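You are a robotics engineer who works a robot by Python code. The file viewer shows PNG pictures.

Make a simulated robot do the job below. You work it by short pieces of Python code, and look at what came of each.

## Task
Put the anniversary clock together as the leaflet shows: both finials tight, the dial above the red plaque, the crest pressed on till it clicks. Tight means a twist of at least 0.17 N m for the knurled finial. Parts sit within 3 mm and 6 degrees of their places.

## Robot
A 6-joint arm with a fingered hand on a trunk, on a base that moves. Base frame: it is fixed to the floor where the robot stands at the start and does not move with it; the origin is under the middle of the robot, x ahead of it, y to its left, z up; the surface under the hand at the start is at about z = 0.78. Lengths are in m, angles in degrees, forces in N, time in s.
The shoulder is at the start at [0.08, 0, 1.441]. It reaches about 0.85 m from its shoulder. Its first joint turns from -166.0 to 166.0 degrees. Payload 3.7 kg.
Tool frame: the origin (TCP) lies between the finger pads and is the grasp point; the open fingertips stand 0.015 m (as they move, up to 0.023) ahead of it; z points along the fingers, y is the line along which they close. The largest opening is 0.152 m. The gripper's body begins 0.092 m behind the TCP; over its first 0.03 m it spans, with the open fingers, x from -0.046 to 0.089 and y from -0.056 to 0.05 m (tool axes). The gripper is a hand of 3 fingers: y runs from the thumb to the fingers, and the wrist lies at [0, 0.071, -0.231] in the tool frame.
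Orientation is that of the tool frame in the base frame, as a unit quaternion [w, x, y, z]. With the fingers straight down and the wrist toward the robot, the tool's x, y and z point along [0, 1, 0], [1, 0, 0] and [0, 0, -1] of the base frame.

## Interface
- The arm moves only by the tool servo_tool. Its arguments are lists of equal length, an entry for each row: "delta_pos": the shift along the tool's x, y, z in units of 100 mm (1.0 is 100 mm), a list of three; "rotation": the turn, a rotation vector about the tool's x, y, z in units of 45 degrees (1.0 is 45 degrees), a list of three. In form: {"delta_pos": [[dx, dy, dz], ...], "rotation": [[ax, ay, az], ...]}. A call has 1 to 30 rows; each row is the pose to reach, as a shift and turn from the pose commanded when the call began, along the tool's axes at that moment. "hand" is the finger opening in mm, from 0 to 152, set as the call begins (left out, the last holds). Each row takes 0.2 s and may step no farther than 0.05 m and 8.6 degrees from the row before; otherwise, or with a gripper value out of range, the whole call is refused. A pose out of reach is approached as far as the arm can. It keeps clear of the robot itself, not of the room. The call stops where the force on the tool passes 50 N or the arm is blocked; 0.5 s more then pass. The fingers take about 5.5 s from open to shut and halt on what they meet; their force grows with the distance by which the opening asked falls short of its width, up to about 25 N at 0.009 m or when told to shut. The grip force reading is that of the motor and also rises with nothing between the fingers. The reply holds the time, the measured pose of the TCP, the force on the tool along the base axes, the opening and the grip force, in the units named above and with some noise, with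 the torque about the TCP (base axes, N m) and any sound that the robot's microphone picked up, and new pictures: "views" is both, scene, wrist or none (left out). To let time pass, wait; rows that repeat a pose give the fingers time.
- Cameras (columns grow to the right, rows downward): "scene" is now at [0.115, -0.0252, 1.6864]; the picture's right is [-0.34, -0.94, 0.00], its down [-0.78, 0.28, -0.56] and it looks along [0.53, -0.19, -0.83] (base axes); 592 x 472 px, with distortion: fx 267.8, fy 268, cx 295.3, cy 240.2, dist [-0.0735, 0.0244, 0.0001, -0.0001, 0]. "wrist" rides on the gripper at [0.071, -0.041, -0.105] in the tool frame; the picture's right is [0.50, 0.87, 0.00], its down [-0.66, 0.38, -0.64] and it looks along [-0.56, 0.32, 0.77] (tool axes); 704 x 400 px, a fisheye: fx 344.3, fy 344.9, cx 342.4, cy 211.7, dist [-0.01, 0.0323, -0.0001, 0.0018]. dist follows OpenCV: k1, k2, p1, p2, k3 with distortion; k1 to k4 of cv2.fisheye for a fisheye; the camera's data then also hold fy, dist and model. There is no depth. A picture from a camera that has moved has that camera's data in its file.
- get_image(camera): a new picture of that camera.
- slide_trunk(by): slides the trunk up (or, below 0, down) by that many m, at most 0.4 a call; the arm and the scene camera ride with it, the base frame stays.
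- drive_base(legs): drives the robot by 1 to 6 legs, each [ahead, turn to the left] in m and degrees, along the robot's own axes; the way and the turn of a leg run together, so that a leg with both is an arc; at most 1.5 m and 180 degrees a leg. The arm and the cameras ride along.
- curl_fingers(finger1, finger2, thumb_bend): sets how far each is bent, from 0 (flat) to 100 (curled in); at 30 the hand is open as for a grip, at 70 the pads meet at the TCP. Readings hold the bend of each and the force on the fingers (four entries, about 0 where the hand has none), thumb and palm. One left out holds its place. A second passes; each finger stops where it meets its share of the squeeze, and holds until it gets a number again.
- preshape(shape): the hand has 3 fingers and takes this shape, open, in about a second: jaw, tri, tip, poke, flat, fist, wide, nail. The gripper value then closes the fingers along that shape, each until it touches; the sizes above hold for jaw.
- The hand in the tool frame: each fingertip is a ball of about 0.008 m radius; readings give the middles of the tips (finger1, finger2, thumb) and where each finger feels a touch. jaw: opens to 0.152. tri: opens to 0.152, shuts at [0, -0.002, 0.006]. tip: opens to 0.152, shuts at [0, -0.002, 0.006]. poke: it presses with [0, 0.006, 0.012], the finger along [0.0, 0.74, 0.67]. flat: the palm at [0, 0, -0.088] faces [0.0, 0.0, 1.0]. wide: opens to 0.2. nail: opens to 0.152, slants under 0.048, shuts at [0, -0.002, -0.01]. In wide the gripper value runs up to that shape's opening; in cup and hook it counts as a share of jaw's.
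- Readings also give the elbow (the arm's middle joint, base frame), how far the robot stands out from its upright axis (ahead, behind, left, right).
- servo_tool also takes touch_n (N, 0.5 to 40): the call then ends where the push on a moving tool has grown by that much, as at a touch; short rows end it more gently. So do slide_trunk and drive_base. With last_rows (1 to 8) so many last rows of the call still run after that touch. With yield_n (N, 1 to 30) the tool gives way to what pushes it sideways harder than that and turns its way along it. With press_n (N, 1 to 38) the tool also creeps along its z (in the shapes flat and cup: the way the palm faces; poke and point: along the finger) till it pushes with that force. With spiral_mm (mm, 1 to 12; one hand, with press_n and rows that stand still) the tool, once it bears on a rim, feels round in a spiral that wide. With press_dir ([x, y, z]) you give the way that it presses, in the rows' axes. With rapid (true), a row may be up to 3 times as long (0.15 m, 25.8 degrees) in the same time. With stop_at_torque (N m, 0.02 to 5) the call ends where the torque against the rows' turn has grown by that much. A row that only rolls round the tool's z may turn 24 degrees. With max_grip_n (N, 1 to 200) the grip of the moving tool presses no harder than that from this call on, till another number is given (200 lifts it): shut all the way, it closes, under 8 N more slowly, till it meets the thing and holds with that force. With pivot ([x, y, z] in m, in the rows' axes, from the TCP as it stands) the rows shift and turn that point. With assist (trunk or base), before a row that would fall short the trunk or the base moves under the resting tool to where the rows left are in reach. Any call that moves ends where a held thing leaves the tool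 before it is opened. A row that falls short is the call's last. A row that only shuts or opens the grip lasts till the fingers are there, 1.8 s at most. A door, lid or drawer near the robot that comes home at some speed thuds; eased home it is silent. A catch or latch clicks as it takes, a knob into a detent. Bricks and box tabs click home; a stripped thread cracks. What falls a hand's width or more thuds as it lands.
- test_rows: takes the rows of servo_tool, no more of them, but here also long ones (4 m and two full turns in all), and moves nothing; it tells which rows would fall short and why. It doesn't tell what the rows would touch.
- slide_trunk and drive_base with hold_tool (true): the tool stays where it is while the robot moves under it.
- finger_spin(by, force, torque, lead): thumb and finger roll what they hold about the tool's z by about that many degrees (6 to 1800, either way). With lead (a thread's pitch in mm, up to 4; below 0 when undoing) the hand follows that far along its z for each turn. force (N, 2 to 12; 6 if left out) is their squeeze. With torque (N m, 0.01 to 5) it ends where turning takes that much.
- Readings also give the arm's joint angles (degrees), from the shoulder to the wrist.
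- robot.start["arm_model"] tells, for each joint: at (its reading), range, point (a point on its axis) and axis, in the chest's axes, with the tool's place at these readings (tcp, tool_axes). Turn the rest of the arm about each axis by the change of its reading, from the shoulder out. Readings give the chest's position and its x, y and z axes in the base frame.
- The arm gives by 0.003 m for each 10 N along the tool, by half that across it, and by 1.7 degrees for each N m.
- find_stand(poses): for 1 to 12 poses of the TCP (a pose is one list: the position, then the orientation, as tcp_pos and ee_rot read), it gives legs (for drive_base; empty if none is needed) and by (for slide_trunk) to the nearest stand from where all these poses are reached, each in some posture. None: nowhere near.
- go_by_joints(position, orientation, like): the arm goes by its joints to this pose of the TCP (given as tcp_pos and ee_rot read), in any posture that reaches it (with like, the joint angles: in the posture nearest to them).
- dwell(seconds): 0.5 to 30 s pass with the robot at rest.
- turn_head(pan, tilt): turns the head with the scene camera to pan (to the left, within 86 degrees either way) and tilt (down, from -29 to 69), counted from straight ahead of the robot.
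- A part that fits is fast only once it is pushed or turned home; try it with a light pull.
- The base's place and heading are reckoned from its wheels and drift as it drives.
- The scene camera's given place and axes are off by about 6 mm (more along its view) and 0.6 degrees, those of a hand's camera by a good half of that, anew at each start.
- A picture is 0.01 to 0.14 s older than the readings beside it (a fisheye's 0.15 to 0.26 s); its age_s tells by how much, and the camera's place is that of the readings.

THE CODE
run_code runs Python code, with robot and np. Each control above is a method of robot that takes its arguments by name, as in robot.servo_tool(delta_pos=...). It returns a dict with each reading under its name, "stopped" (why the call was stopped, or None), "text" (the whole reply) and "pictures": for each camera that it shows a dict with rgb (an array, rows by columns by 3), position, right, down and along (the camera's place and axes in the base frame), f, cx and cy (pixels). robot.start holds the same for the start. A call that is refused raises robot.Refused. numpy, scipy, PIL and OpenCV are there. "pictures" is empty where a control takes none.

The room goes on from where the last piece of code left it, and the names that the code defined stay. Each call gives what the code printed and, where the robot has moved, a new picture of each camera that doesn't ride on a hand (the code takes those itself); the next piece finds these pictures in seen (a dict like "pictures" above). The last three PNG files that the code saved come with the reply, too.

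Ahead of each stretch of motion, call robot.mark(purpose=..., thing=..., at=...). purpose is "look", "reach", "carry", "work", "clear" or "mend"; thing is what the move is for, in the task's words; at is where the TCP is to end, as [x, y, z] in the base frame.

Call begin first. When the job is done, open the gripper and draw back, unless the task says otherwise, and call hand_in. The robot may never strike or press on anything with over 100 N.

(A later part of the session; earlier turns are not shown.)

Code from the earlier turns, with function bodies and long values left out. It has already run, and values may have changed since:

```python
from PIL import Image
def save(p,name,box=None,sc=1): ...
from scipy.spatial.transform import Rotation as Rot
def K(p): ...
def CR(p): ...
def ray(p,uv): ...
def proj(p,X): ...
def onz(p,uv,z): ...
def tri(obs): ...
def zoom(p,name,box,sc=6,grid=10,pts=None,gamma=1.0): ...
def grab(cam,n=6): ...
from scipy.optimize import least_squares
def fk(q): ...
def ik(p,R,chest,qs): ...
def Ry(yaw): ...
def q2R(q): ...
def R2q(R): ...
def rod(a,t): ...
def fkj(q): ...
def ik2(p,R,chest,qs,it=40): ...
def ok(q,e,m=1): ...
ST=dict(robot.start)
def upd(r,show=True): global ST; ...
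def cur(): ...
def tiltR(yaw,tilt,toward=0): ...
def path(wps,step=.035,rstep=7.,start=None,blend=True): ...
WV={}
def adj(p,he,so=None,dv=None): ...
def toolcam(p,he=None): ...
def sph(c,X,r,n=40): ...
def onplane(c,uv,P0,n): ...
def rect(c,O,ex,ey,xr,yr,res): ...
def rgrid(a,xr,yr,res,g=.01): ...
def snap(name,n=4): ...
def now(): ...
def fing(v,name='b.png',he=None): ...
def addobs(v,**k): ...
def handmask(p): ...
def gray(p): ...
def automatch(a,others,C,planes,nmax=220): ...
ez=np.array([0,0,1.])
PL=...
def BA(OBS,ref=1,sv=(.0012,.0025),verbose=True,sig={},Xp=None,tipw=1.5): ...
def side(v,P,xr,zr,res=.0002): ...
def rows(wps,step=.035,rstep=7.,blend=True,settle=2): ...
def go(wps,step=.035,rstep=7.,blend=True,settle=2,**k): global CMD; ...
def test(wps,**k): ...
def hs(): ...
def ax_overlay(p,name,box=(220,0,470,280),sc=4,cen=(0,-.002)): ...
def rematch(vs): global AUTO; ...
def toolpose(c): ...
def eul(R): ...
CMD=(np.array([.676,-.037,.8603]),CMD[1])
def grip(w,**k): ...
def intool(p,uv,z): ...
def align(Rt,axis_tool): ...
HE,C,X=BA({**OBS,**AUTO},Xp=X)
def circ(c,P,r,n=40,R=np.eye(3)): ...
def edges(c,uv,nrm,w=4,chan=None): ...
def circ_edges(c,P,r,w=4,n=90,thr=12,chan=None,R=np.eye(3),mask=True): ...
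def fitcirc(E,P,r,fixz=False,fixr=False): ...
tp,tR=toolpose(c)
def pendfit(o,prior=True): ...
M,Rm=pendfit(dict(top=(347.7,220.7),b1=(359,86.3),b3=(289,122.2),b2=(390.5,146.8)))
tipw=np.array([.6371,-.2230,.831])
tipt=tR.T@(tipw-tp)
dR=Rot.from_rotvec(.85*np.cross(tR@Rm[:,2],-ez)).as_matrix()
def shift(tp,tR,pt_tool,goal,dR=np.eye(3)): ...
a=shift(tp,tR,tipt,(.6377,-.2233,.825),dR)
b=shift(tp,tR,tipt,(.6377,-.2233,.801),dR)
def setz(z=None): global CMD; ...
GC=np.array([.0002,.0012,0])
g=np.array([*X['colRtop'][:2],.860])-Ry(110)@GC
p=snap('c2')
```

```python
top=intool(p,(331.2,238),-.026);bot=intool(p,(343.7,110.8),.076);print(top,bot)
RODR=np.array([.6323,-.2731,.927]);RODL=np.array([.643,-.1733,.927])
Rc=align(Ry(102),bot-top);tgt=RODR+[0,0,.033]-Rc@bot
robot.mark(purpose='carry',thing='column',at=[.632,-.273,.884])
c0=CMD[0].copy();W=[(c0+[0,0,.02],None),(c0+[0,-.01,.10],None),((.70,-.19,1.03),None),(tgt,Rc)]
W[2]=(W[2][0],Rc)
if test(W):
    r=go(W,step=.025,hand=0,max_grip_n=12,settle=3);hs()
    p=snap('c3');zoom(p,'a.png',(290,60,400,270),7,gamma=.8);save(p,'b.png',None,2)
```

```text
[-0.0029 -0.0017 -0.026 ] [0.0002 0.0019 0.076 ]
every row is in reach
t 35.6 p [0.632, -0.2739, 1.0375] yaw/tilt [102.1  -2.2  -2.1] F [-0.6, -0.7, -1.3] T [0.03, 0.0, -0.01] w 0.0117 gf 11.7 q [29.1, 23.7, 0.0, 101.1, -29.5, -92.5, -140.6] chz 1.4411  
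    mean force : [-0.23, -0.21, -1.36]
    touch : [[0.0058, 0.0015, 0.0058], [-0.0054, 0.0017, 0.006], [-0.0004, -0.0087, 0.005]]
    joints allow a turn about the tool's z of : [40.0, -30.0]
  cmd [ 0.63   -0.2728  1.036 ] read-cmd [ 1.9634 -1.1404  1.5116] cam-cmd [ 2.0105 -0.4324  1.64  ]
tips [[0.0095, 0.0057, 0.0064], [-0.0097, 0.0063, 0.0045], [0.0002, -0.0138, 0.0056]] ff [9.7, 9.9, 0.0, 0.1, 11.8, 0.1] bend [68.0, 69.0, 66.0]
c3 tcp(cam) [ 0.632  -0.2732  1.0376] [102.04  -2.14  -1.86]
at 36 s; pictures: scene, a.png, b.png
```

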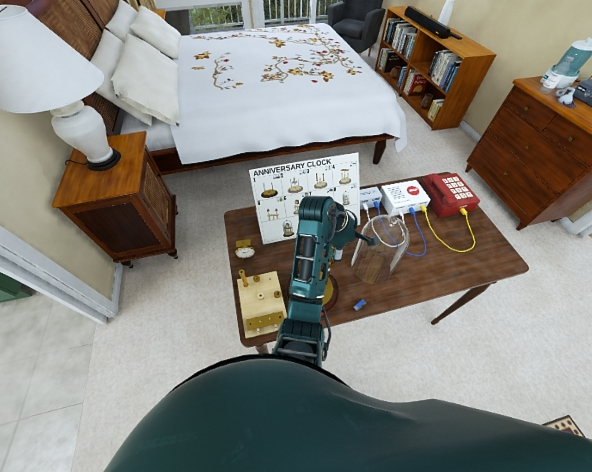

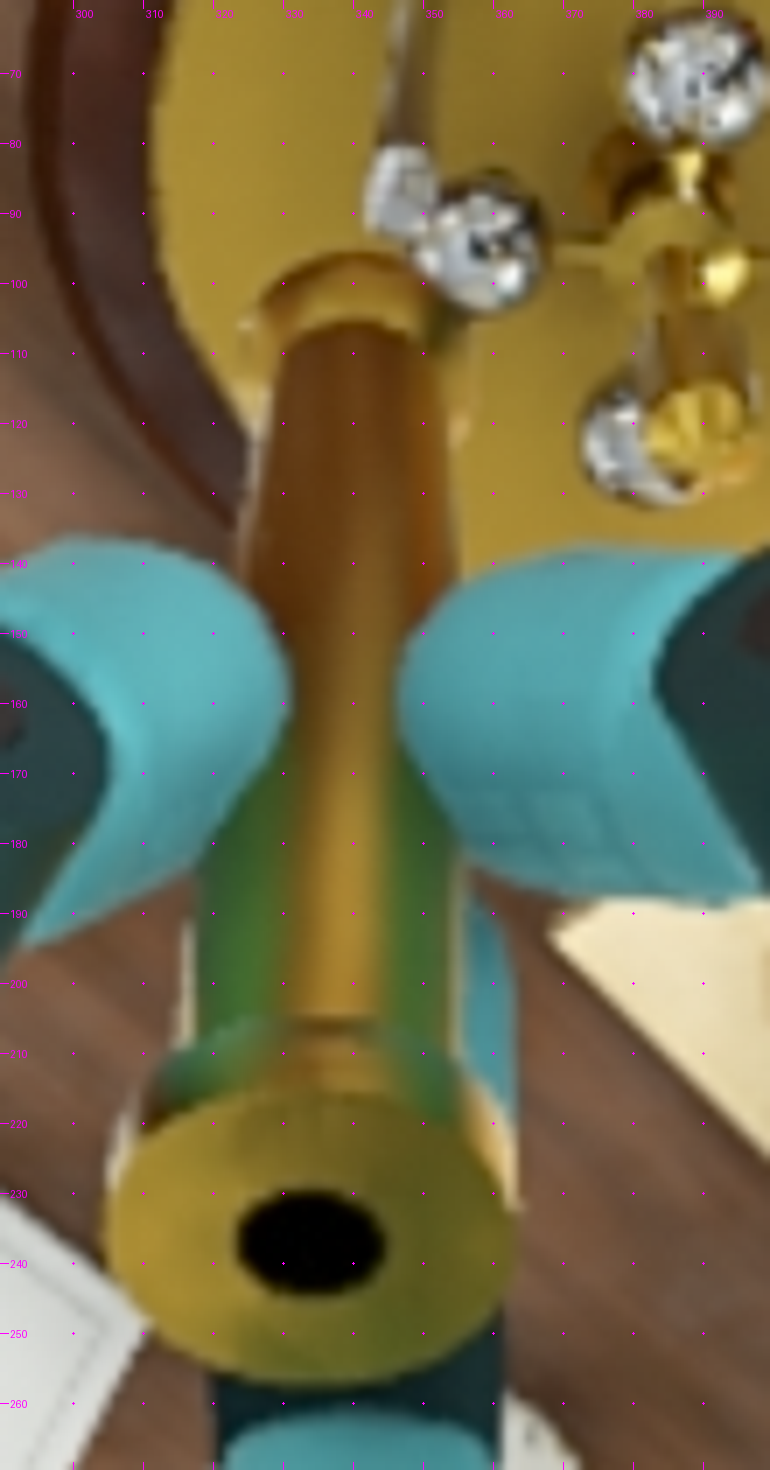

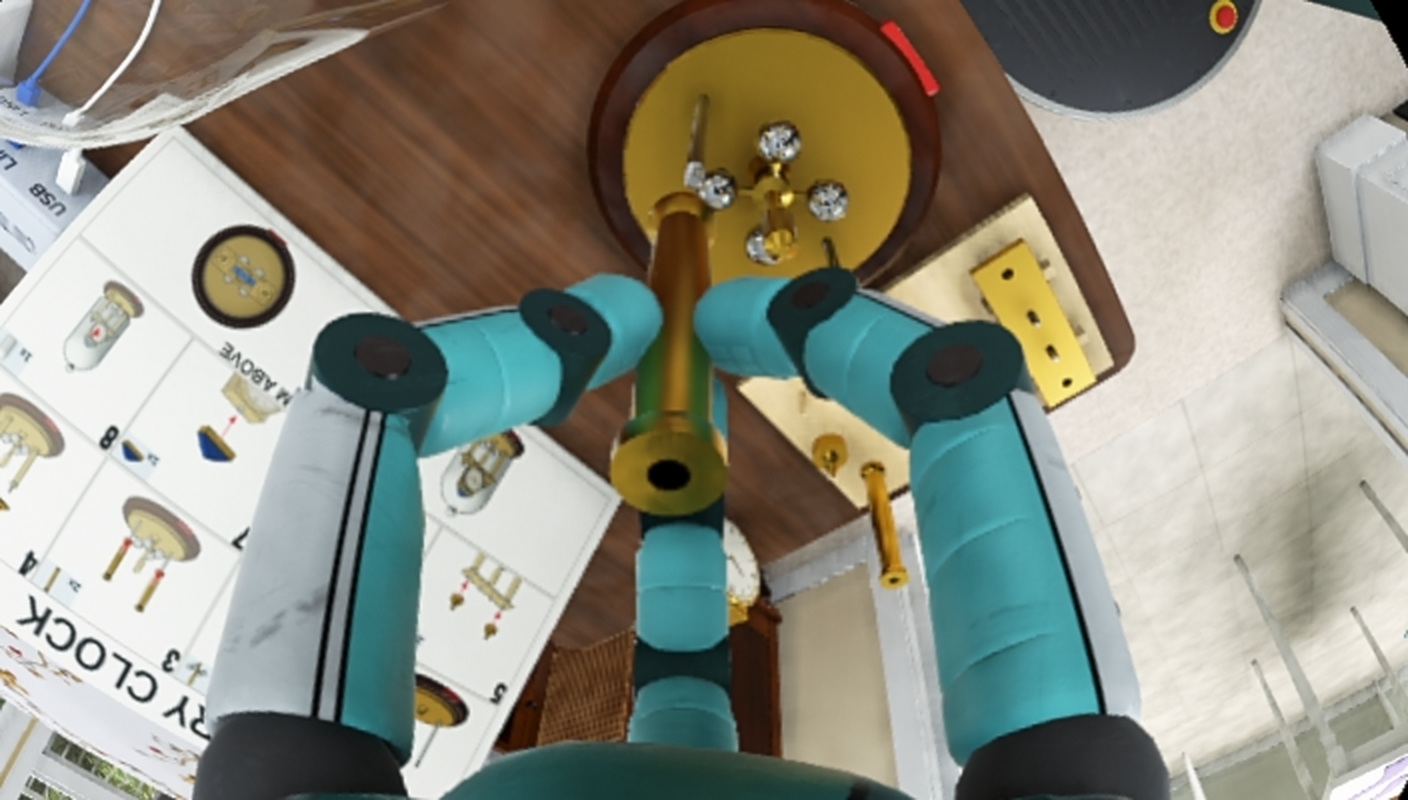

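```python
KEY=list(C)
def localize(v,extra={},keys=None):
    keys=keys or KEY;C[v]=adj(WV[v],HE);base=C[v]
    for it in range(2):
        A=automatch(v,[k for k in keys if k!=v],C,PL)
        names=list(A);per={b:([i for i,n in enumerate(names) if b in A[n]],np.array([A[n][b] for n in names if b in A[n]],float)) for b in set(keys+[v])};per={b:o for b,o in per.items() if len(o[0])}
        loc={b:ray(C[b],per[b][1]).reshape(-1,3)@CR(C[b]) for b in per}
        def f(x):
            CC={**C,v:adj(base,np.zeros(6),None,x*[.0015,.0015,.0015,.003,.003,.003])};Xs=None
            for j in range(2):
                M_=np.zeros((len(names),3,3))+1e-9*np.eye(3);b_=np.zeros((len(names),3))
                for b in per:
                    ii=per[b][0];d=loc[b]@CR(CC[b]).T;M=np.eye(3)-d[:,:,None]*d[:,None,:]
                    if Xs is not None:M=M/np.sum((Xs[ii]-CC[b]['position'])**2,1)[:,None,None]
                    M_[ii]+=M;b_[ii]+=M@CC[b]['position']
                Xs=np.linalg.solve(M_,b_[:,:,None])[:,:,0]
            e=np.concatenate([(proj(CC[b],Xs[per[b][0]]).reshape(-1,2)-per[b][1]).ravel()/.15 for b in per]+[(proj(CC[v],X[n])-uv)/.4 for n,uv in extra.items()])
            return np.r_[np.sign(e)*np.sqrt(4*np.log1p(e*e/4)),x]
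        s=least_squares(f,np.zeros(6) if it==0 else s.x);x=s.x*[.0015,.0015,.0015,.003,.003,.003];C[v]=adj(base,np.zeros(6),None,x)
    sd=np.sqrt(np.diag(np.linalg.inv(s.jac.T@s.jac)))[:3]*1.5
    tp,tR=toolpose(C[v]);print(v,'n',len(names),'med',np.round(np.median(abs(s.fun))*.15,3),'corr',x[:3]*1e3,'sd',sd,'tcp',tp,eul(tR),'tcp-cmd',(tp-CMD[0])*1e3)
    return tp,tR
tp,tR=localize('c3');c=C['c3']
print(proj(c,X['rodRtop']),onz(c,(346.5,89.5),.927),onz(c,(352,50),.807))
top=intool(p,(334,237.2),-.026);bot=intool(p,(340.6,111),.076)
print(top,bot,'bot',tp+tR@bot,'top',tp+tR@top)
tc=toolcam(p)
zoom(p,'a.png',(310,65,375,135),12,gamma=.8,pts=np.vstack([circ(tc,bot,.0096,30),circ(tc,bot-[0,0,.005],.007,30),circ(c,X['rodRtop'],.003,12)]))
b1=intool(p,(343.3,109.8),.0765)
zoom(WV['c1'],'b.png',(310,65,375,135),12,gamma=.8,pts=np.vstack([circ(tc,b1,.0096,30),circ(tc,b1-[0,0,.005],.007,30)]))
```

```text
c3 n 117 med 0.036 corr [-1.8303  1.0484 -1.2263] sd [0.1018 0.1004 0.0865] tcp [ 0.6303 -0.2721  1.0365] [102.14  -2.23  -1.89] tcp-cmd [0.2568 0.6567 0.4765]
[346.3421  89.9334] [ 0.6318 -0.2732  0.927 ] [ 0.6323 -0.2717  0.807 ]
[-0.0022 -0.0011 -0.026 ] [-0.0008  0.0004  0.076 ] bot [ 0.634  -0.2741  0.9606] top [ 0.6316 -0.2719  1.0625]
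at 36 s; pictures: a.png, b.png
```

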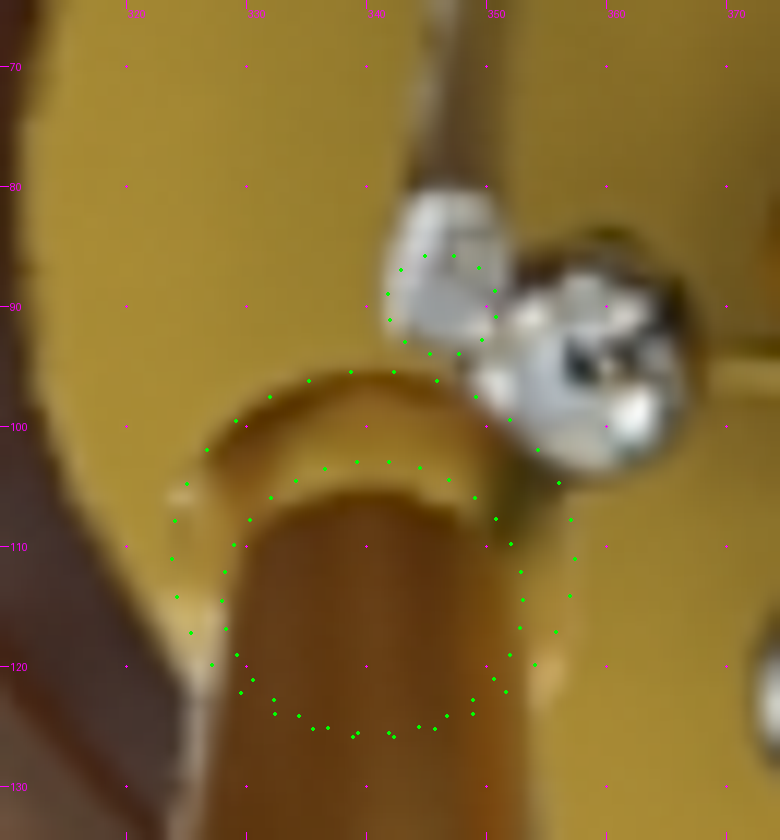

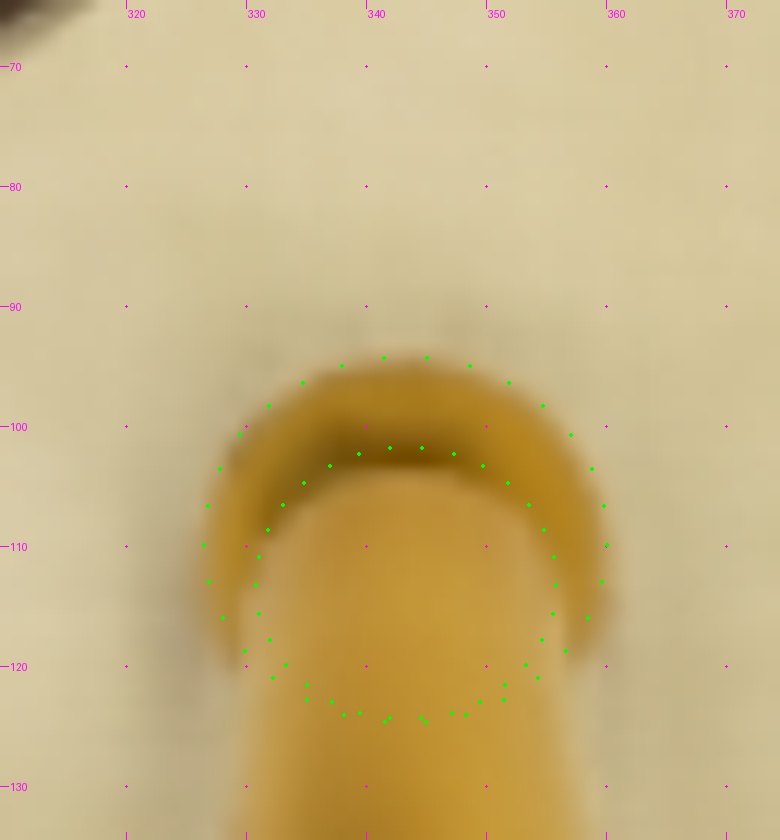

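```python
def gorows(P,Rs,**k):
    global CMD
    Rs=[Rs]*len(P) if np.ndim(Rs)==2 else Rs
    d=dict(delta_pos=((np.array(P)-CMD[0])@CMD[1]/.1).tolist(),rotation=[(Rot.from_matrix(CMD[1].T@R).as_rotvec()/(np.pi/4)).tolist() for R in Rs])
    r=upd(robot.servo_tool(**d,**k));CMD=(np.array(P[-1],float),Rs[-1])
    if r['stopped']: setz()
    return r
def down(a,z0,zs,**k):
    return gorows([a[0]+[0,0,z-z0] for z in zs],a[1],**k)
bot=intool(p,(340.2,111.1),.076)
dR=Rot.from_rotvec(np.cross(tR@(bot-top)/.102,-ez)).as_matrix()
a=shift(tp,tR,bot,(.632,-.2731,.927),dR)
r=down(a,.927,[.950,.94,.933,.930,.928,.926,.924,.921,.915,.90,.88,.86,.84,.82,.812,.809,.807,.805,.803],touch_n=3.5);hs()
p=snap('c4');save(p,'b.png',None,2)
```

```text
t 43.4 p [0.6323, -0.2731, 0.8811] yaw/tilt [102.1  -0.9  -0.5] F [0.7, -0.2, 1.3] T [-0.01, 0.01, -0.01] w 0.0119 gf 12.1 q [29.5, 19.9, 0.0, 73.3, -31.5, -66.7, -125.5] chz 1.4411 STOP stopped in row 19: the force on the tool changed by as much as was asked; the commanded pose now lies on the row's line, as far along as the tool got
    touch : [[0.0068, 0.0019, 0.0061], [-0.0059, 0.0015, 0.0052], [-0.0001, -0.008, 0.0055]]
    joints allow a turn about the tool's z of : [80.0, -30.0]
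    stopped in row 19 : the force on the tool changed by as much as was asked; the commanded pose now lies on the row's line, as far along as the tool got
cmd z 0.880836535330281
tips [[0.0095, 0.0057, 0.0064], [-0.0097, 0.0063, 0.0045], [0.0003, -0.0144, 0.0052]] ff [9.9, 9.4, 0.0, 0.1, 12.7, 0.1] bend [68.0, 68.0, 66.0]
c4 tcp(cam) [ 0.6318 -0.2739  0.8812] [102.09  -0.79  -0.4 ]
at 43 s; pictures: scene, b.png
```

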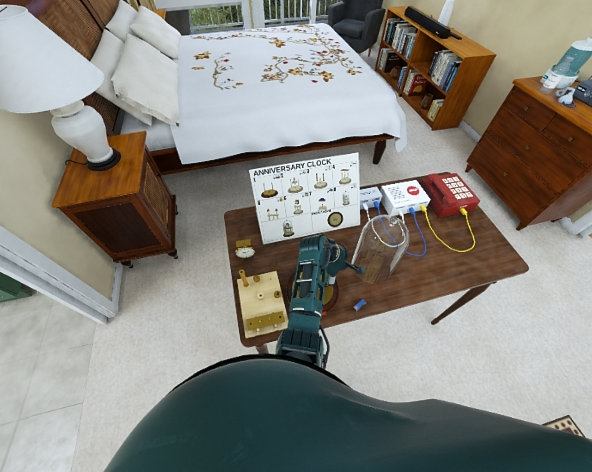

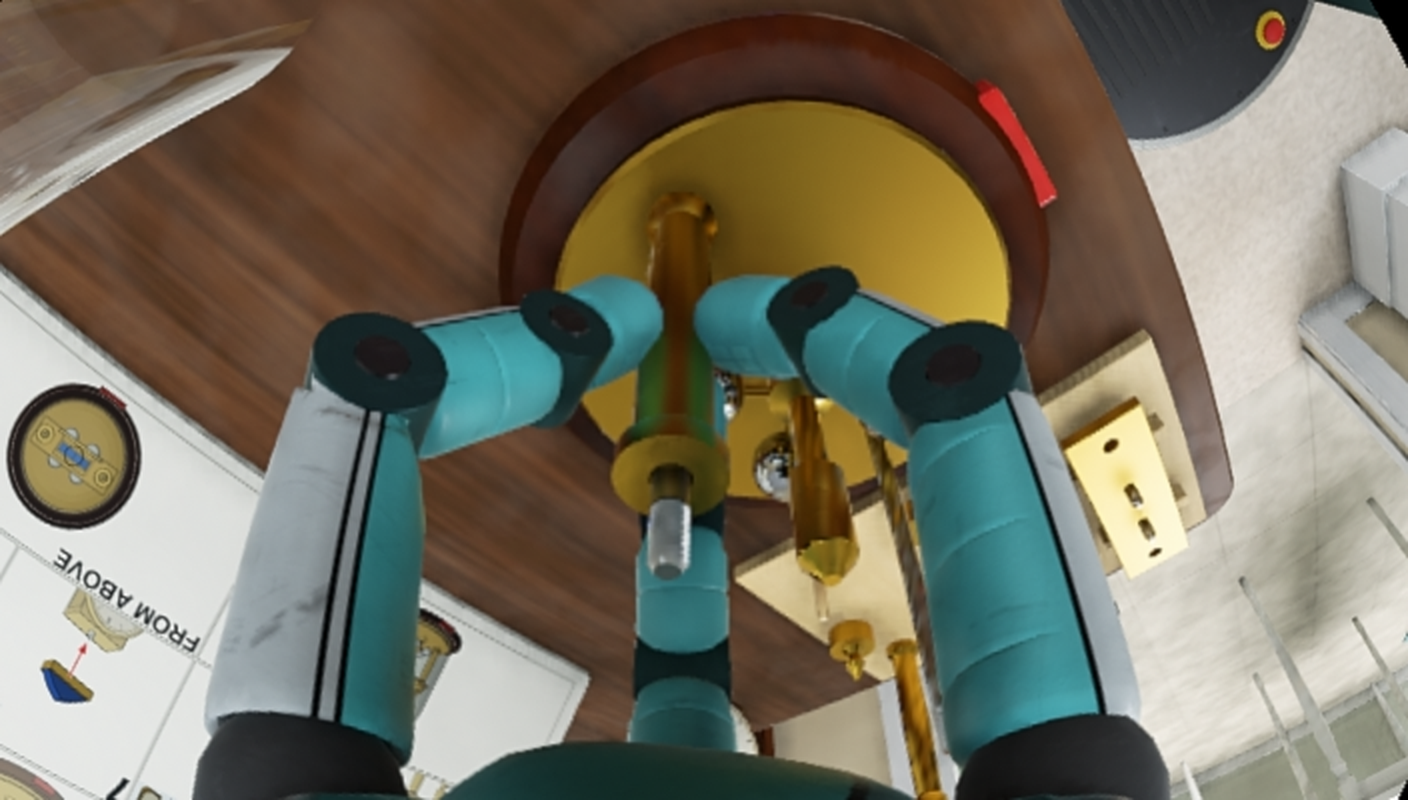

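```python
robot.mark(purpose='clear',thing='column',at=[.632,-.273,.965])
grip(34)
p=snap('c5');tp,tR=localize('c5')
CMD=(np.array([CMD[0][0],CMD[0][1],tp[2]]),CMD[1])
GC=np.array([-.0006,-.0014,0])
g=np.array([*X['colLtop'][:2],.860])-Ry(128)@GC
robot.mark(purpose='reach',thing='column',at=g.tolist())
W=[(CMD[0]+[0,0,.05],None),((.638,-.262,.962),104),((.70,-.12,.965),118),(g+[0,0,.075],128),(g+[0,0,.04],None),(g,None)]
if test(W):
    r=go(W,step=.028,hand=36);hs()
    p=snap('d1');ax_overlay(p,'b.png',(220,50,470,280),5,cen=GC);tp,tR=localize('d1')
```

```text
t 44.8 p [0.6322, -0.2733, 0.8807] yaw/tilt [102.1  -0.9  -0.5] F [0.8, -0.3, 0.2] T [-0.01, 0.03, 0.0] w 0.0336 gf 0.0 q [29.5, 19.9, 0.0, 73.2, -31.6, -66.6, -125.5] chz 1.4411  
    mean force : [0.14, 0.34, 0.35]
    joints allow a turn about the tool's z of : [80.0, -30.0]
tips [[0.0218, 0.0131, 0.0055], [-0.0218, 0.0135, 0.006], [0.0, -0.0249, 0.0066]] ff [0.1, 0.1, 0.0, 0.1, 0.0, 0.1] bend [61.0, 61.0, 62.0]
c5 tcp(cam) [ 0.6318 -0.2741  0.8808] [102.09  -0.81  -0.39]
c5 n 50 med 0.043 corr [-1.3814  1.2029 -0.318 ] sd [0.1677 0.1613 0.1384] tcp [ 0.6305 -0.2727  0.8806] [102.16  -0.91  -0.32] tcp-cmd [ 0.775   0.7021 -0.1947]
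every row is in reach
t 48.9 p [0.743, -0.0045, 0.8605] yaw/tilt [127.7  -0.   -0.4] F [0.8, -0.1, 0.2] T [0.0, 0.01, 0.01] w 0.0361 gf 0.1 q [-6.9, 28.4, 0.0, 54.6, -37.7, -65.3, -110.0] chz 1.4411  
    joints allow a turn about the tool's z of : [40.0, -40.0]
  cmd [ 0.7411 -0.0009  0.86  ] read-cmd [ 1.9183 -3.6029  0.5   ] cam-cmd [ 1.4917 -2.0669  0.3096]
tips [[0.0231, 0.0124, 0.0057], [-0.023, 0.0133, 0.0051], [-0.0002, -0.0265, 0.0066]] ff [0.0, 0.0, 0.0, 0.1, 0.0, 0.0] bend [61.0, 61.0, 61.0]
d1 tcp(cam) [ 0.7426 -0.003   0.8603] [127.61   0.06  -0.27]
d1 n 76 med 0.042 corr [-0.0882  1.6893 -0.8178] sd [0.256  0.1277 0.197 ] tcp [ 0.7422 -0.001   0.8596] [127.75   0.11  -0.16] tcp-cmd [ 1.1496 -0.1082 -0.4007]
at 49 s; pictures: scene, b.png
```

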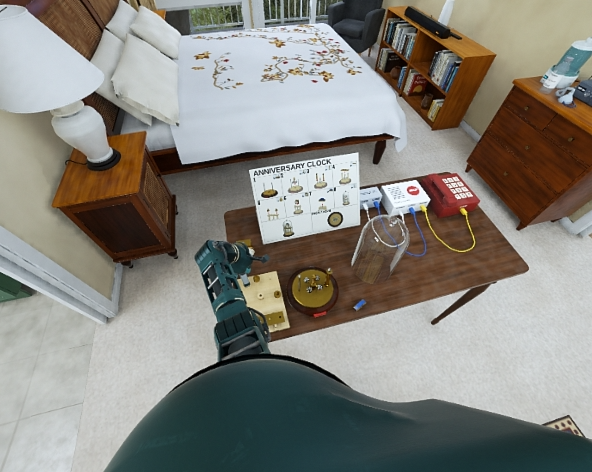

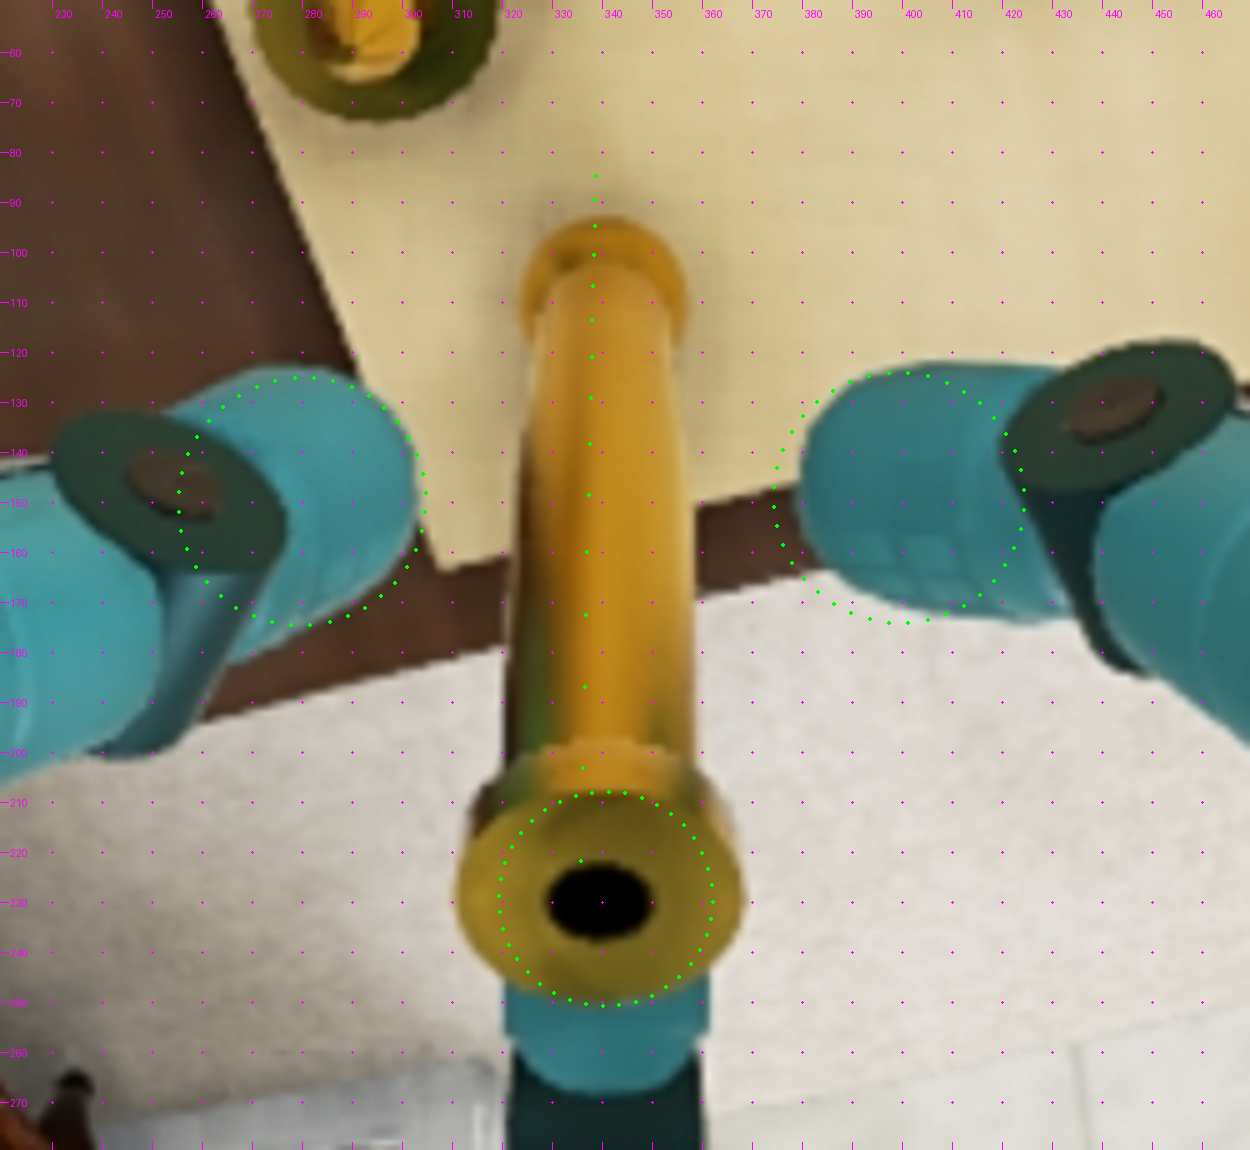

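```python
CMD=(CMD[0]+[.0007,.0004,0],CMD[1])
print(intool(p,(339.5,229.8),-.025),intool(p,(340.4,108.2),.0768))
r=grip(0,max_grip_n=6)
if min(ST['finger forces'][i] for i in(0,1,4))<2: r=grip(0)
p=snap('d2');zoom(p,'c.png',(290,60,400,270),5,gamma=.8)
assert min(ST['finger forces'][i] for i in(0,1,4))>1.5
Rc=Ry(128);tgt=RODL+[0,0,.033]-Rc@[0,-.0008,.0765]
robot.mark(purpose='carry',thing='column',at=[.643,-.173,.882])
c0=CMD[0].copy();W=[(c0+[0,0,.025],None),(c0+[0,-.003,.10],None),((.70,-.075,1.025),None),(tgt,Rc)]
if test(W):
    r=go(W,step=.025,hand=0,max_grip_n=12,settle=3);hs()
    p=snap('d3');zoom(p,'a.png',(290,60,400,270),7,gamma=.8);save(p,'b.png',None,2);tp,tR=localize('d3')
```

```text
[ 0.0008 -0.0007 -0.025 ] [ 0.0003 -0.0004  0.0768]
t 50.7 p [0.7432, -0.0047, 0.8605] yaw/tilt [127.7  -0.   -0.4] F [0.6, 0.6, 0.4] T [-0.01, -0.01, 0.03] w 0.0076 gf 3.5 q [-6.9, 28.3, 0.0, 54.7, -37.8, -65.2, -110.0] chz 1.4411  
    mean force : [0.01, -0.43, 0.09]
    touch : [[0.0069, 0.0051, 0.0055], [-0.0056, 0.0054, 0.007], [0.0007, -0.0041, 0.0077]]
    joints allow a turn about the tool's z of : [40.0, -40.0]
tips [[0.0131, 0.0073, 0.0054], [-0.012, 0.0066, 0.0056], [0.0002, -0.0095, 0.006]] ff [4.5, 3.4, 0.0, 0.1, 5.6, 0.0] bend [67.0, 67.0, 69.0]
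d2 tcp(cam) [ 0.7428 -0.0032  0.8604] [127.62   0.03  -0.28]
every row is in reach
t 54.6 p [0.6418, -0.1731, 1.0371] yaw/tilt [128.2  -0.   -0.4] F [0.0, 0.4, -1.7] T [-0.02, 0.01, 0.0] w 0.0069 gf 12.0 q [18.7, 18.1, 0.0, 111.6, -20.8, -94.2, -155.2] chz 1.4411  
    mean force : [-0.14, 0.41, -0.97]
    touch : [[0.0069, 0.0053, 0.0059], [-0.007, 0.0041, 0.0056], [0.0001, -0.0037, 0.0057]]
    joints allow a turn about the tool's z of : [50.0, -20.0]
  cmd [ 0.6425 -0.1727  1.0365] read-cmd [-0.7075 -0.4304  0.6   ] cam-cmd [-1.7969  0.2468  0.0158]
tips [[0.0125, 0.0072, 0.0062], [-0.012, 0.0066, 0.0056], [0.0002, -0.0095, 0.006]] ff [12.7, 10.7, 0.1, 0.1, 11.9, 0.0] bend [67.0, 67.0, 69.0]
d3 tcp(cam) [ 0.6407 -0.1724  1.0365] [128.04   0.11  -0.32]
d3 n 107 med 0.046 corr [0.5474 0.0046 1.0048] sd [0.0999 0.0808 0.0795] tcp [ 0.6413 -0.172   1.0378] [128.21  -0.01  -0.13] tcp-cmd [-1.2377  0.6927  1.316 ]
at 55 s; pictures: scene, c.png, a.png, b.png
```

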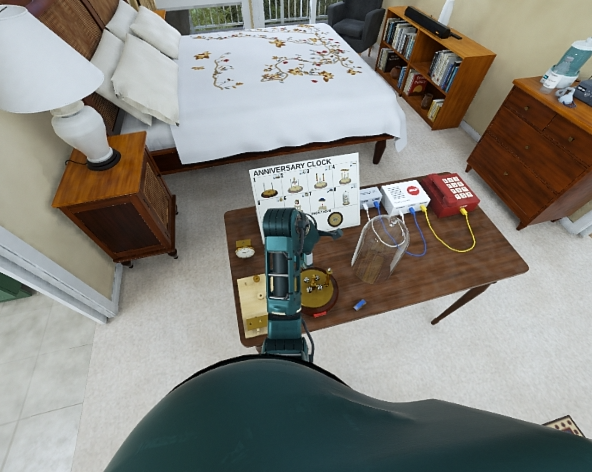

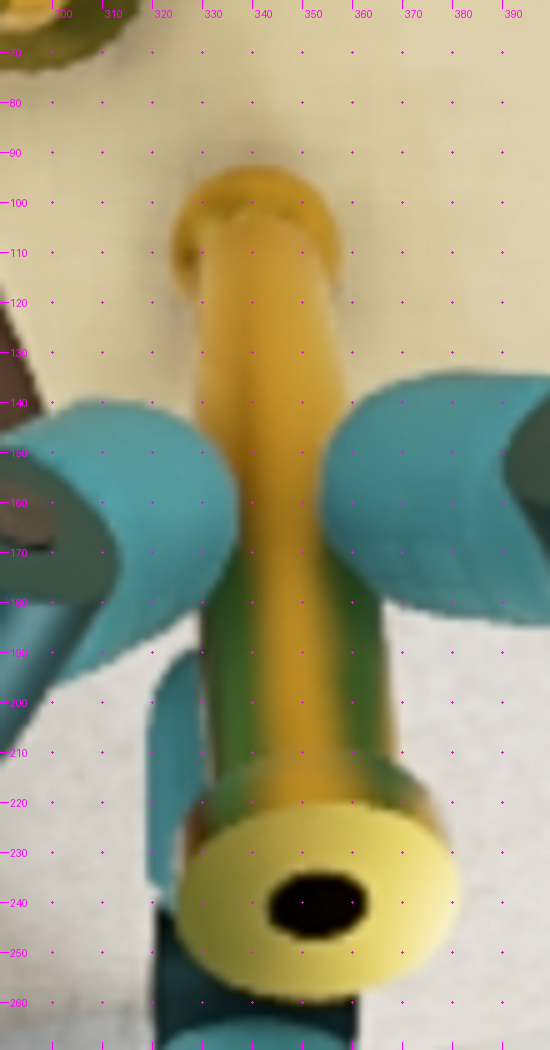

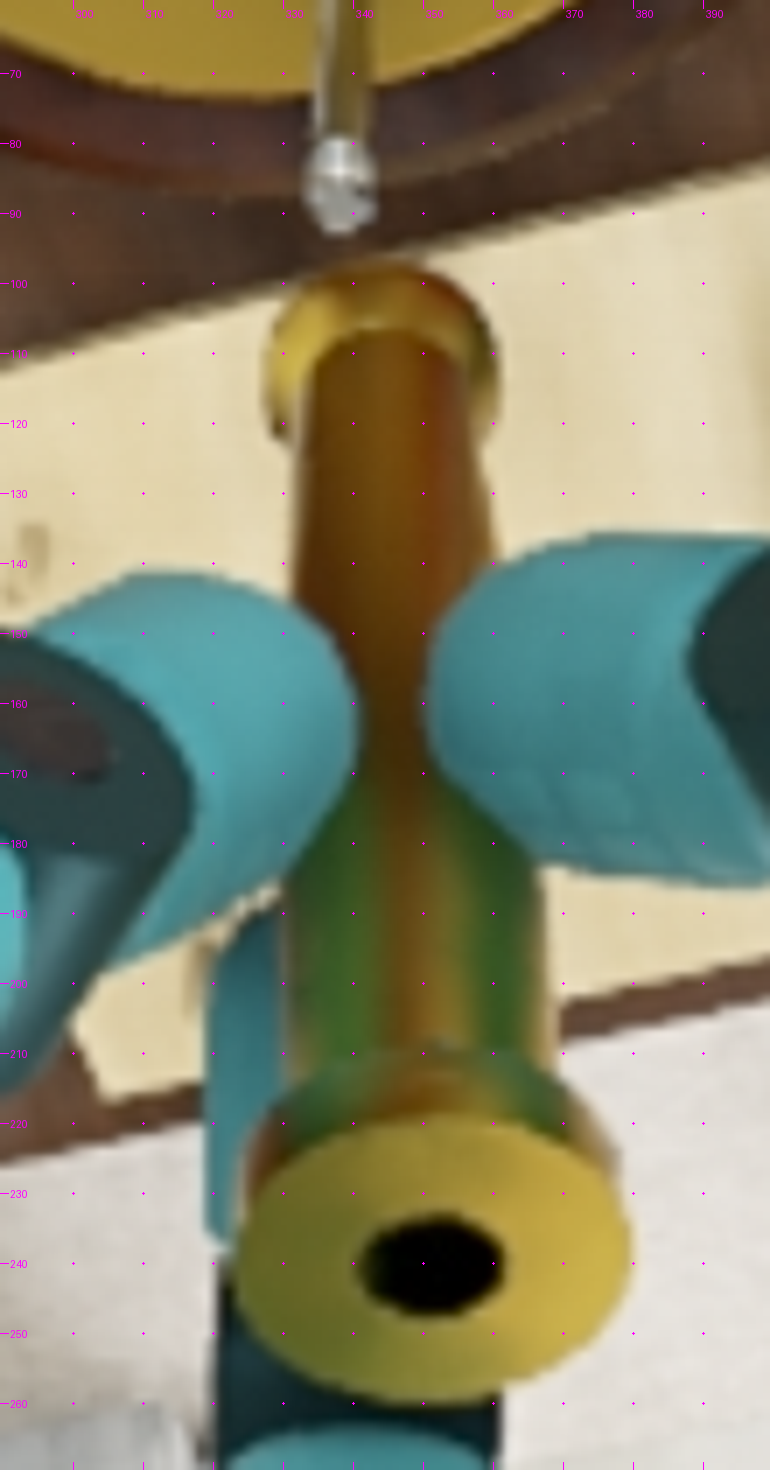

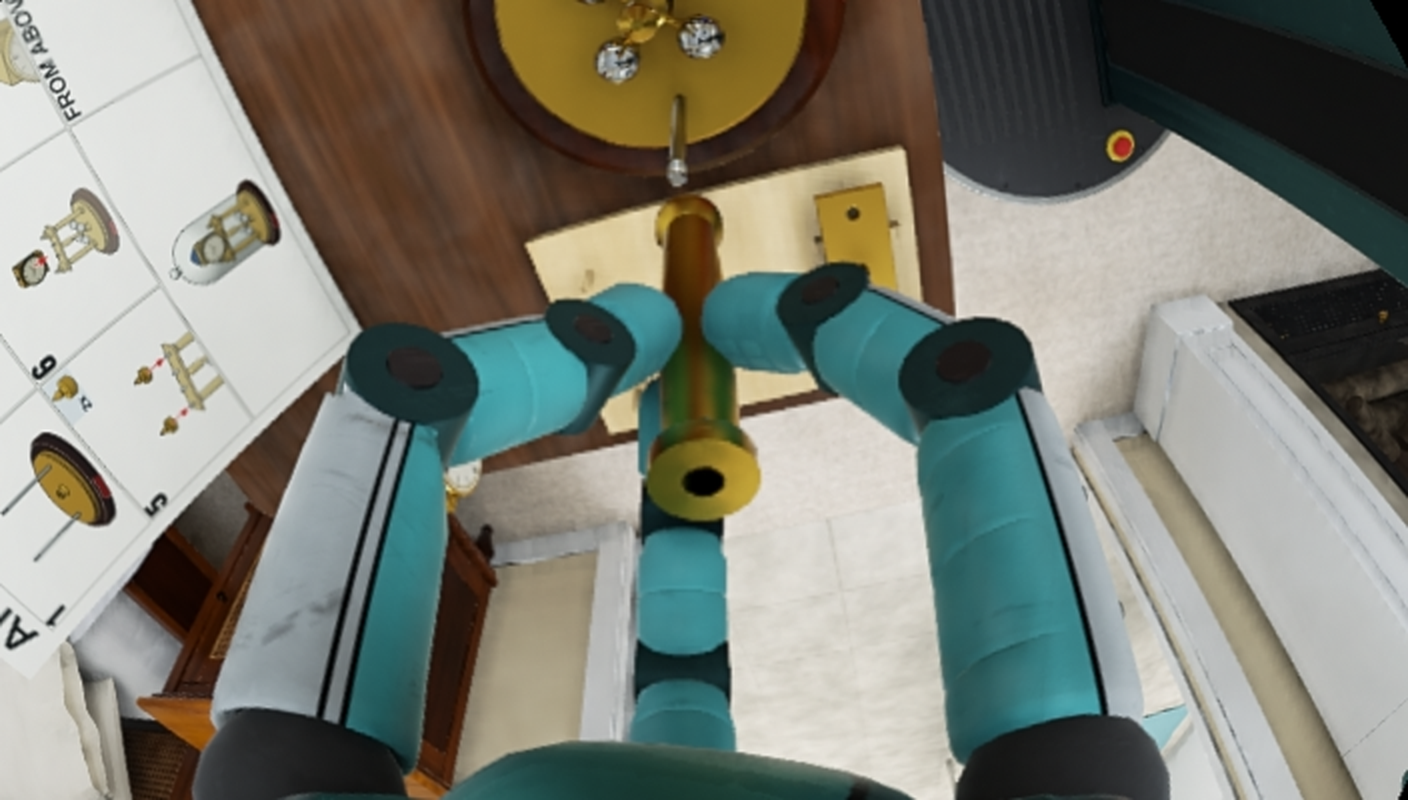

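```python
c=C['d3']
print('rod',onz(c,(338,88.6),.927),onz(c,(339.6,49.5),.807),proj(c,RODL))
for s in(0,.001,.002):
    top=intool(p,(351.3,240.4),-.025-s);bot=intool(p,(344.2,112.4),.0768-s)
    print(s,top,bot,'grip',top+(bot-top)*(.0057+.025+s)/.1018,'bot',tp+tR@bot,'top',tp+tR@top)
```

```text
rod [ 0.6428 -0.1734  0.927 ] [ 0.6427 -0.1729  0.807 ] [337.8192  88.8649]
0 [-0.0014  0.0051 -0.025 ] [-0.0009  0.0028  0.0768] grip [-0.0013  0.0044  0.0057] bot [ 0.6402 -0.1694  0.961 ] top [ 0.6392 -0.167   1.0628]
0.001 [-0.0006  0.0046 -0.026 ] [-0.0005  0.0026  0.0758] grip [-0.0006  0.004   0.0057] bot [ 0.6401 -0.1698  0.962 ] top [ 0.6389 -0.168   1.0638]
0.002 [ 0.0002  0.0041 -0.027 ] [-0.0001  0.0023  0.0748] grip [0.0001 0.0035 0.0057] bot [ 0.6399 -0.1702  0.963 ] top [ 0.6386 -0.1689  1.0648]
at 55 s; pictures: none, as the robot has not moved
```

```python
s=.0015;top=intool(p,(351.3,240.4),-.025-s);bot=intool(p,(344.2,112.4),.0768-s)
dR=Rot.from_rotvec(np.cross(tR@(bot-top)/.102,-ez)).as_matrix()
RODL=np.array([.6428,-.1733,.927]);RODR=np.array([.632,-.2731,.927])
a=shift(tp,tR,bot,RODL-[.0003,0,0],dR)
r=down(a,.927,[.950,.94,.933,.930,.928,.926,.924,.921,.915,.90,.88,.86,.84,.82,.812,.809,.807,.805,.803,.801],touch_n=3.5);hs()
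p=snap('d4');save(p,'b.png',None,2)
```

```text
t 60.4 p [0.6468, -0.178, 0.9274] yaw/tilt [128.1   0.7   0.9] F [-2.0, -0.9, -0.8] T [-0.01, 0.06, -0.01] w 0.008 gf 11.7 q [19.7, 13.2, 0.0, 93.5, -20.5, -73.4, -147.8] chz 1.4411 STOP stopped in row 13: the force on the tool changed by as much as was asked; the commanded pose now lies on the row's line, as far along as the tool got
    touch : [[0.0071, 0.0049, 0.0056], [-0.0068, 0.0043, 0.0058], [-0.0003, -0.0037, 0.0067]]
    joints allow a turn about the tool's z of : [80.0, -20.0]
    stopped in row 13 : the force on the tool changed by as much as was asked; the commanded pose now lies on the row's line, as far along as the tool got
cmd z 0.9270486077371178
tips [[0.0125, 0.0072, 0.0062], [-0.012, 0.0066, 0.0056], [-0.0005, -0.0095, 0.0057]] ff [13.1, 9.5, 0.1, 0.0, 10.7, 0.0] bend [67.0, 67.0, 69.0]
d4 tcp(cam) [ 0.6465 -0.1774  0.9273] [128.15   0.59   0.83]
at 60 s; pictures: scene, b.png
```

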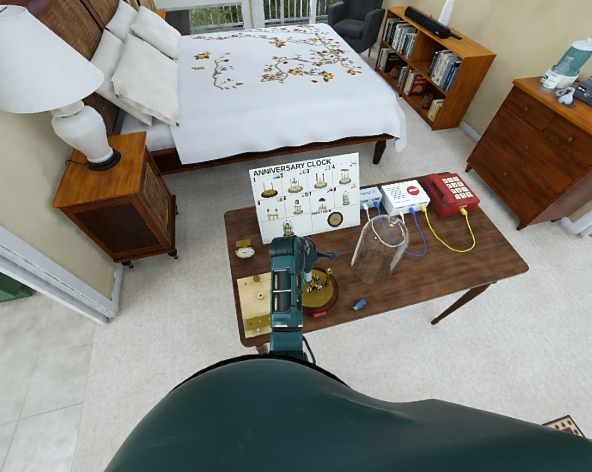

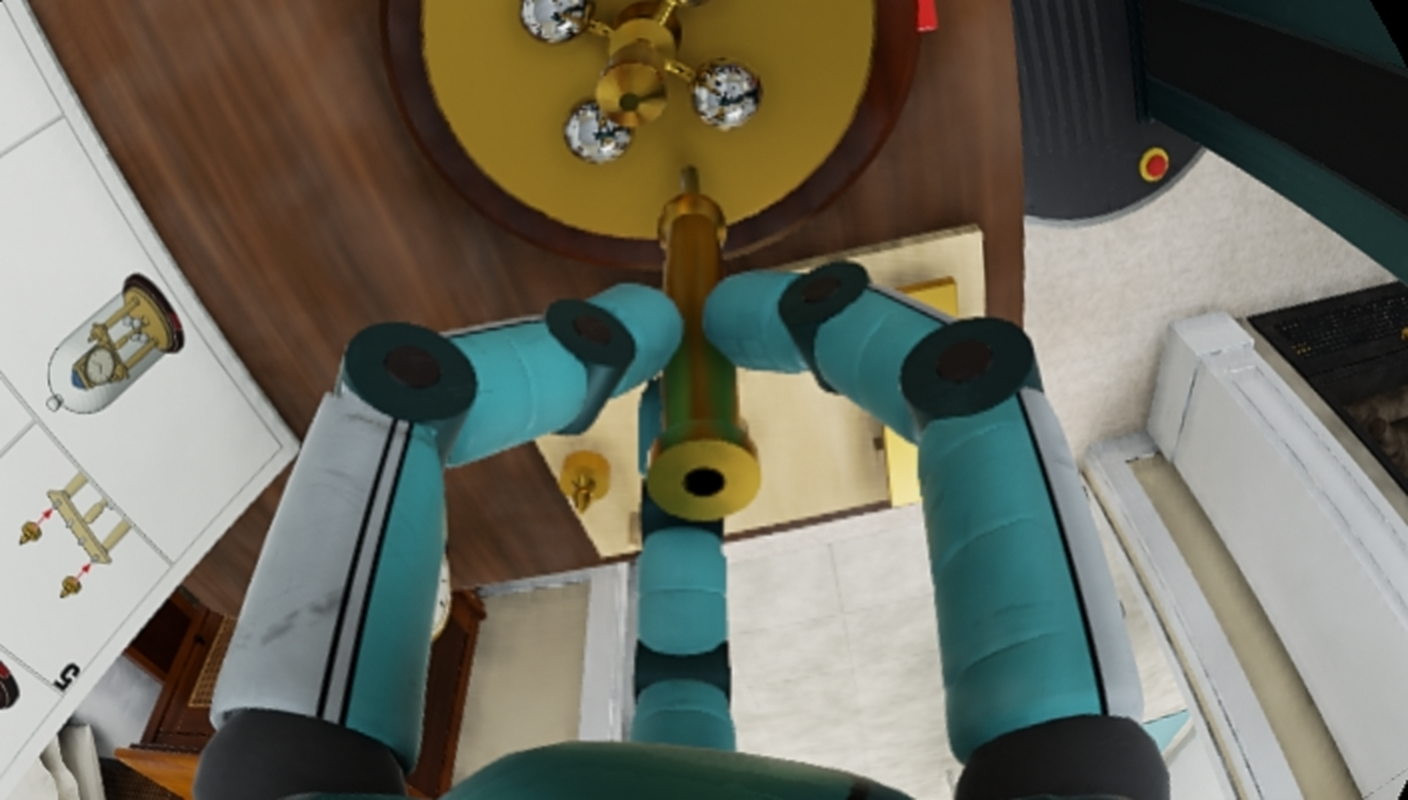

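```python
a=(CMD[0]+[-.0011,-.0002,0],CMD[1])
r=down(a,CMD[0][2],[.924,.915,.90,.888,.884,.882,.880,.878,.876],touch_n=4);hs()
p=snap('d5');save(p,'b.png',None,2);tp,tR=localize('d5')
```

```text
t 63.5 p [0.6454, -0.1778, 0.8846] yaw/tilt [128.1   0.5   0.8] F [0.0, 0.6, 0.9] T [0.01, 0.0, 0.01] w 0.0079 gf 12.0 q [19.9, 12.3, 0.0, 85.3, -21.6, -64.7, -144.5] chz 1.4411 STOP stopped in row 9: the force on the tool changed by as much as was asked; the commanded pose now lies on the row's line, as far along as the tool got
    touch : [[0.0077, 0.0051, 0.0067], [-0.0073, 0.0054, 0.0063], [-0.0005, -0.0049, 0.0064]]
    joints allow a turn about the tool's z of : [320.0, -20.0]
    stopped in row 9 : the force on the tool changed by as much as was asked; the commanded pose now lies on the row's line, as far along as the tool got
cmd z 0.8837825682531928
tips [[0.0125, 0.0072, 0.0062], [-0.012, 0.0066, 0.0056], [-0.0006, -0.0108, 0.0061]] ff [12.7, 10.2, 0.0, 0.0, 10.7, 0.0] bend [68.0, 67.0, 69.0]
d5 tcp(cam) [ 0.6442 -0.1786  0.8836] [128.18   0.57   0.72]
d5 n 54 med 0.042 corr [ 0.1876  1.0746 -1.2084] sd [0.1664 0.101  0.0929] tcp [ 0.6445 -0.1772  0.8826] [128.2    0.51   0.87] tcp-cmd [-0.379   0.14   -1.2053]
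at 63 s; pictures: scene, b.png
```

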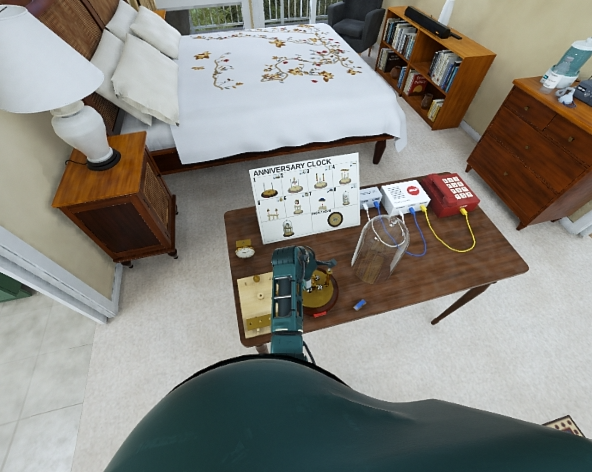

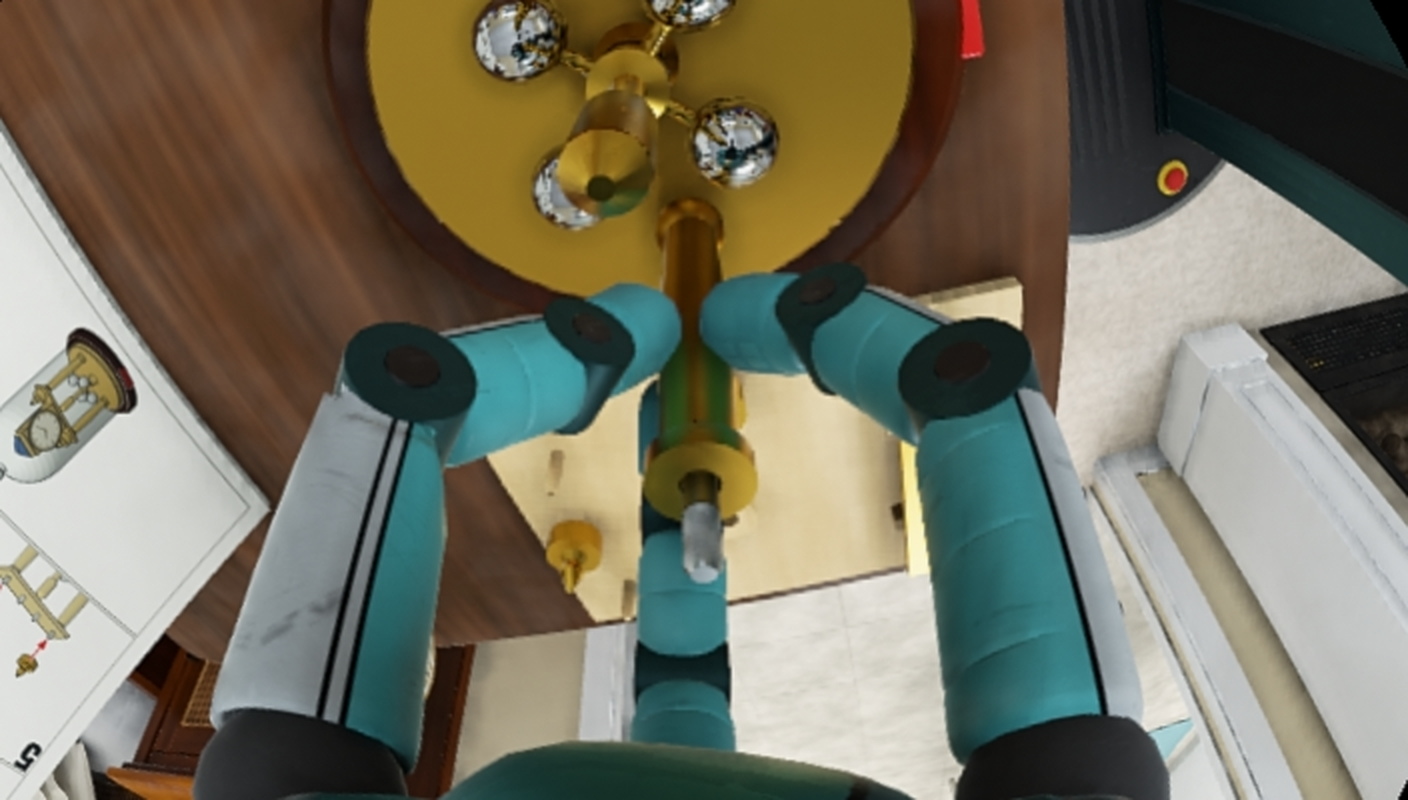

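```python
CMD=(np.array([CMD[0][0],CMD[0][1],.8826]),CMD[1])
localize('c1')
KEY+=['c3','c5','d1','d3','c1']
def topv(v,z,xr,yr,res=.0003):
    c=C[v] if isinstance(v,str) else v
    return rgrid(rect(c,(0,0,z),(1,0,0),(0,-1,0),xr,(-yr[1],-yr[0]),res),xr,(-yr[1],-yr[0]),res)
Image.fromarray(np.vstack([np.hstack([topv(v,.801,(.535,.635),(-.115,.05)) for v in vs]) for vs in(('v2','v3','v4','c3'),('c5','d3','c1','d1'))])).save('a.png')
zoom(WV['c5'],'b.png',(515,155,625,300),8)
zoom(WV['c3'],'c.png',(465,90,575,215),8)
```

```text
c1 n 53 med 0.045 corr [-0.2152  1.1428  0.2387] sd [0.0939 0.0929 0.0915] tcp [ 0.7342 -0.0924  0.8592] [110.04   0.25  -0.25] tcp-cmd [ 89.3162  84.9269 -23.3679]
at 63 s; pictures: a.png, b.png, c.png
```

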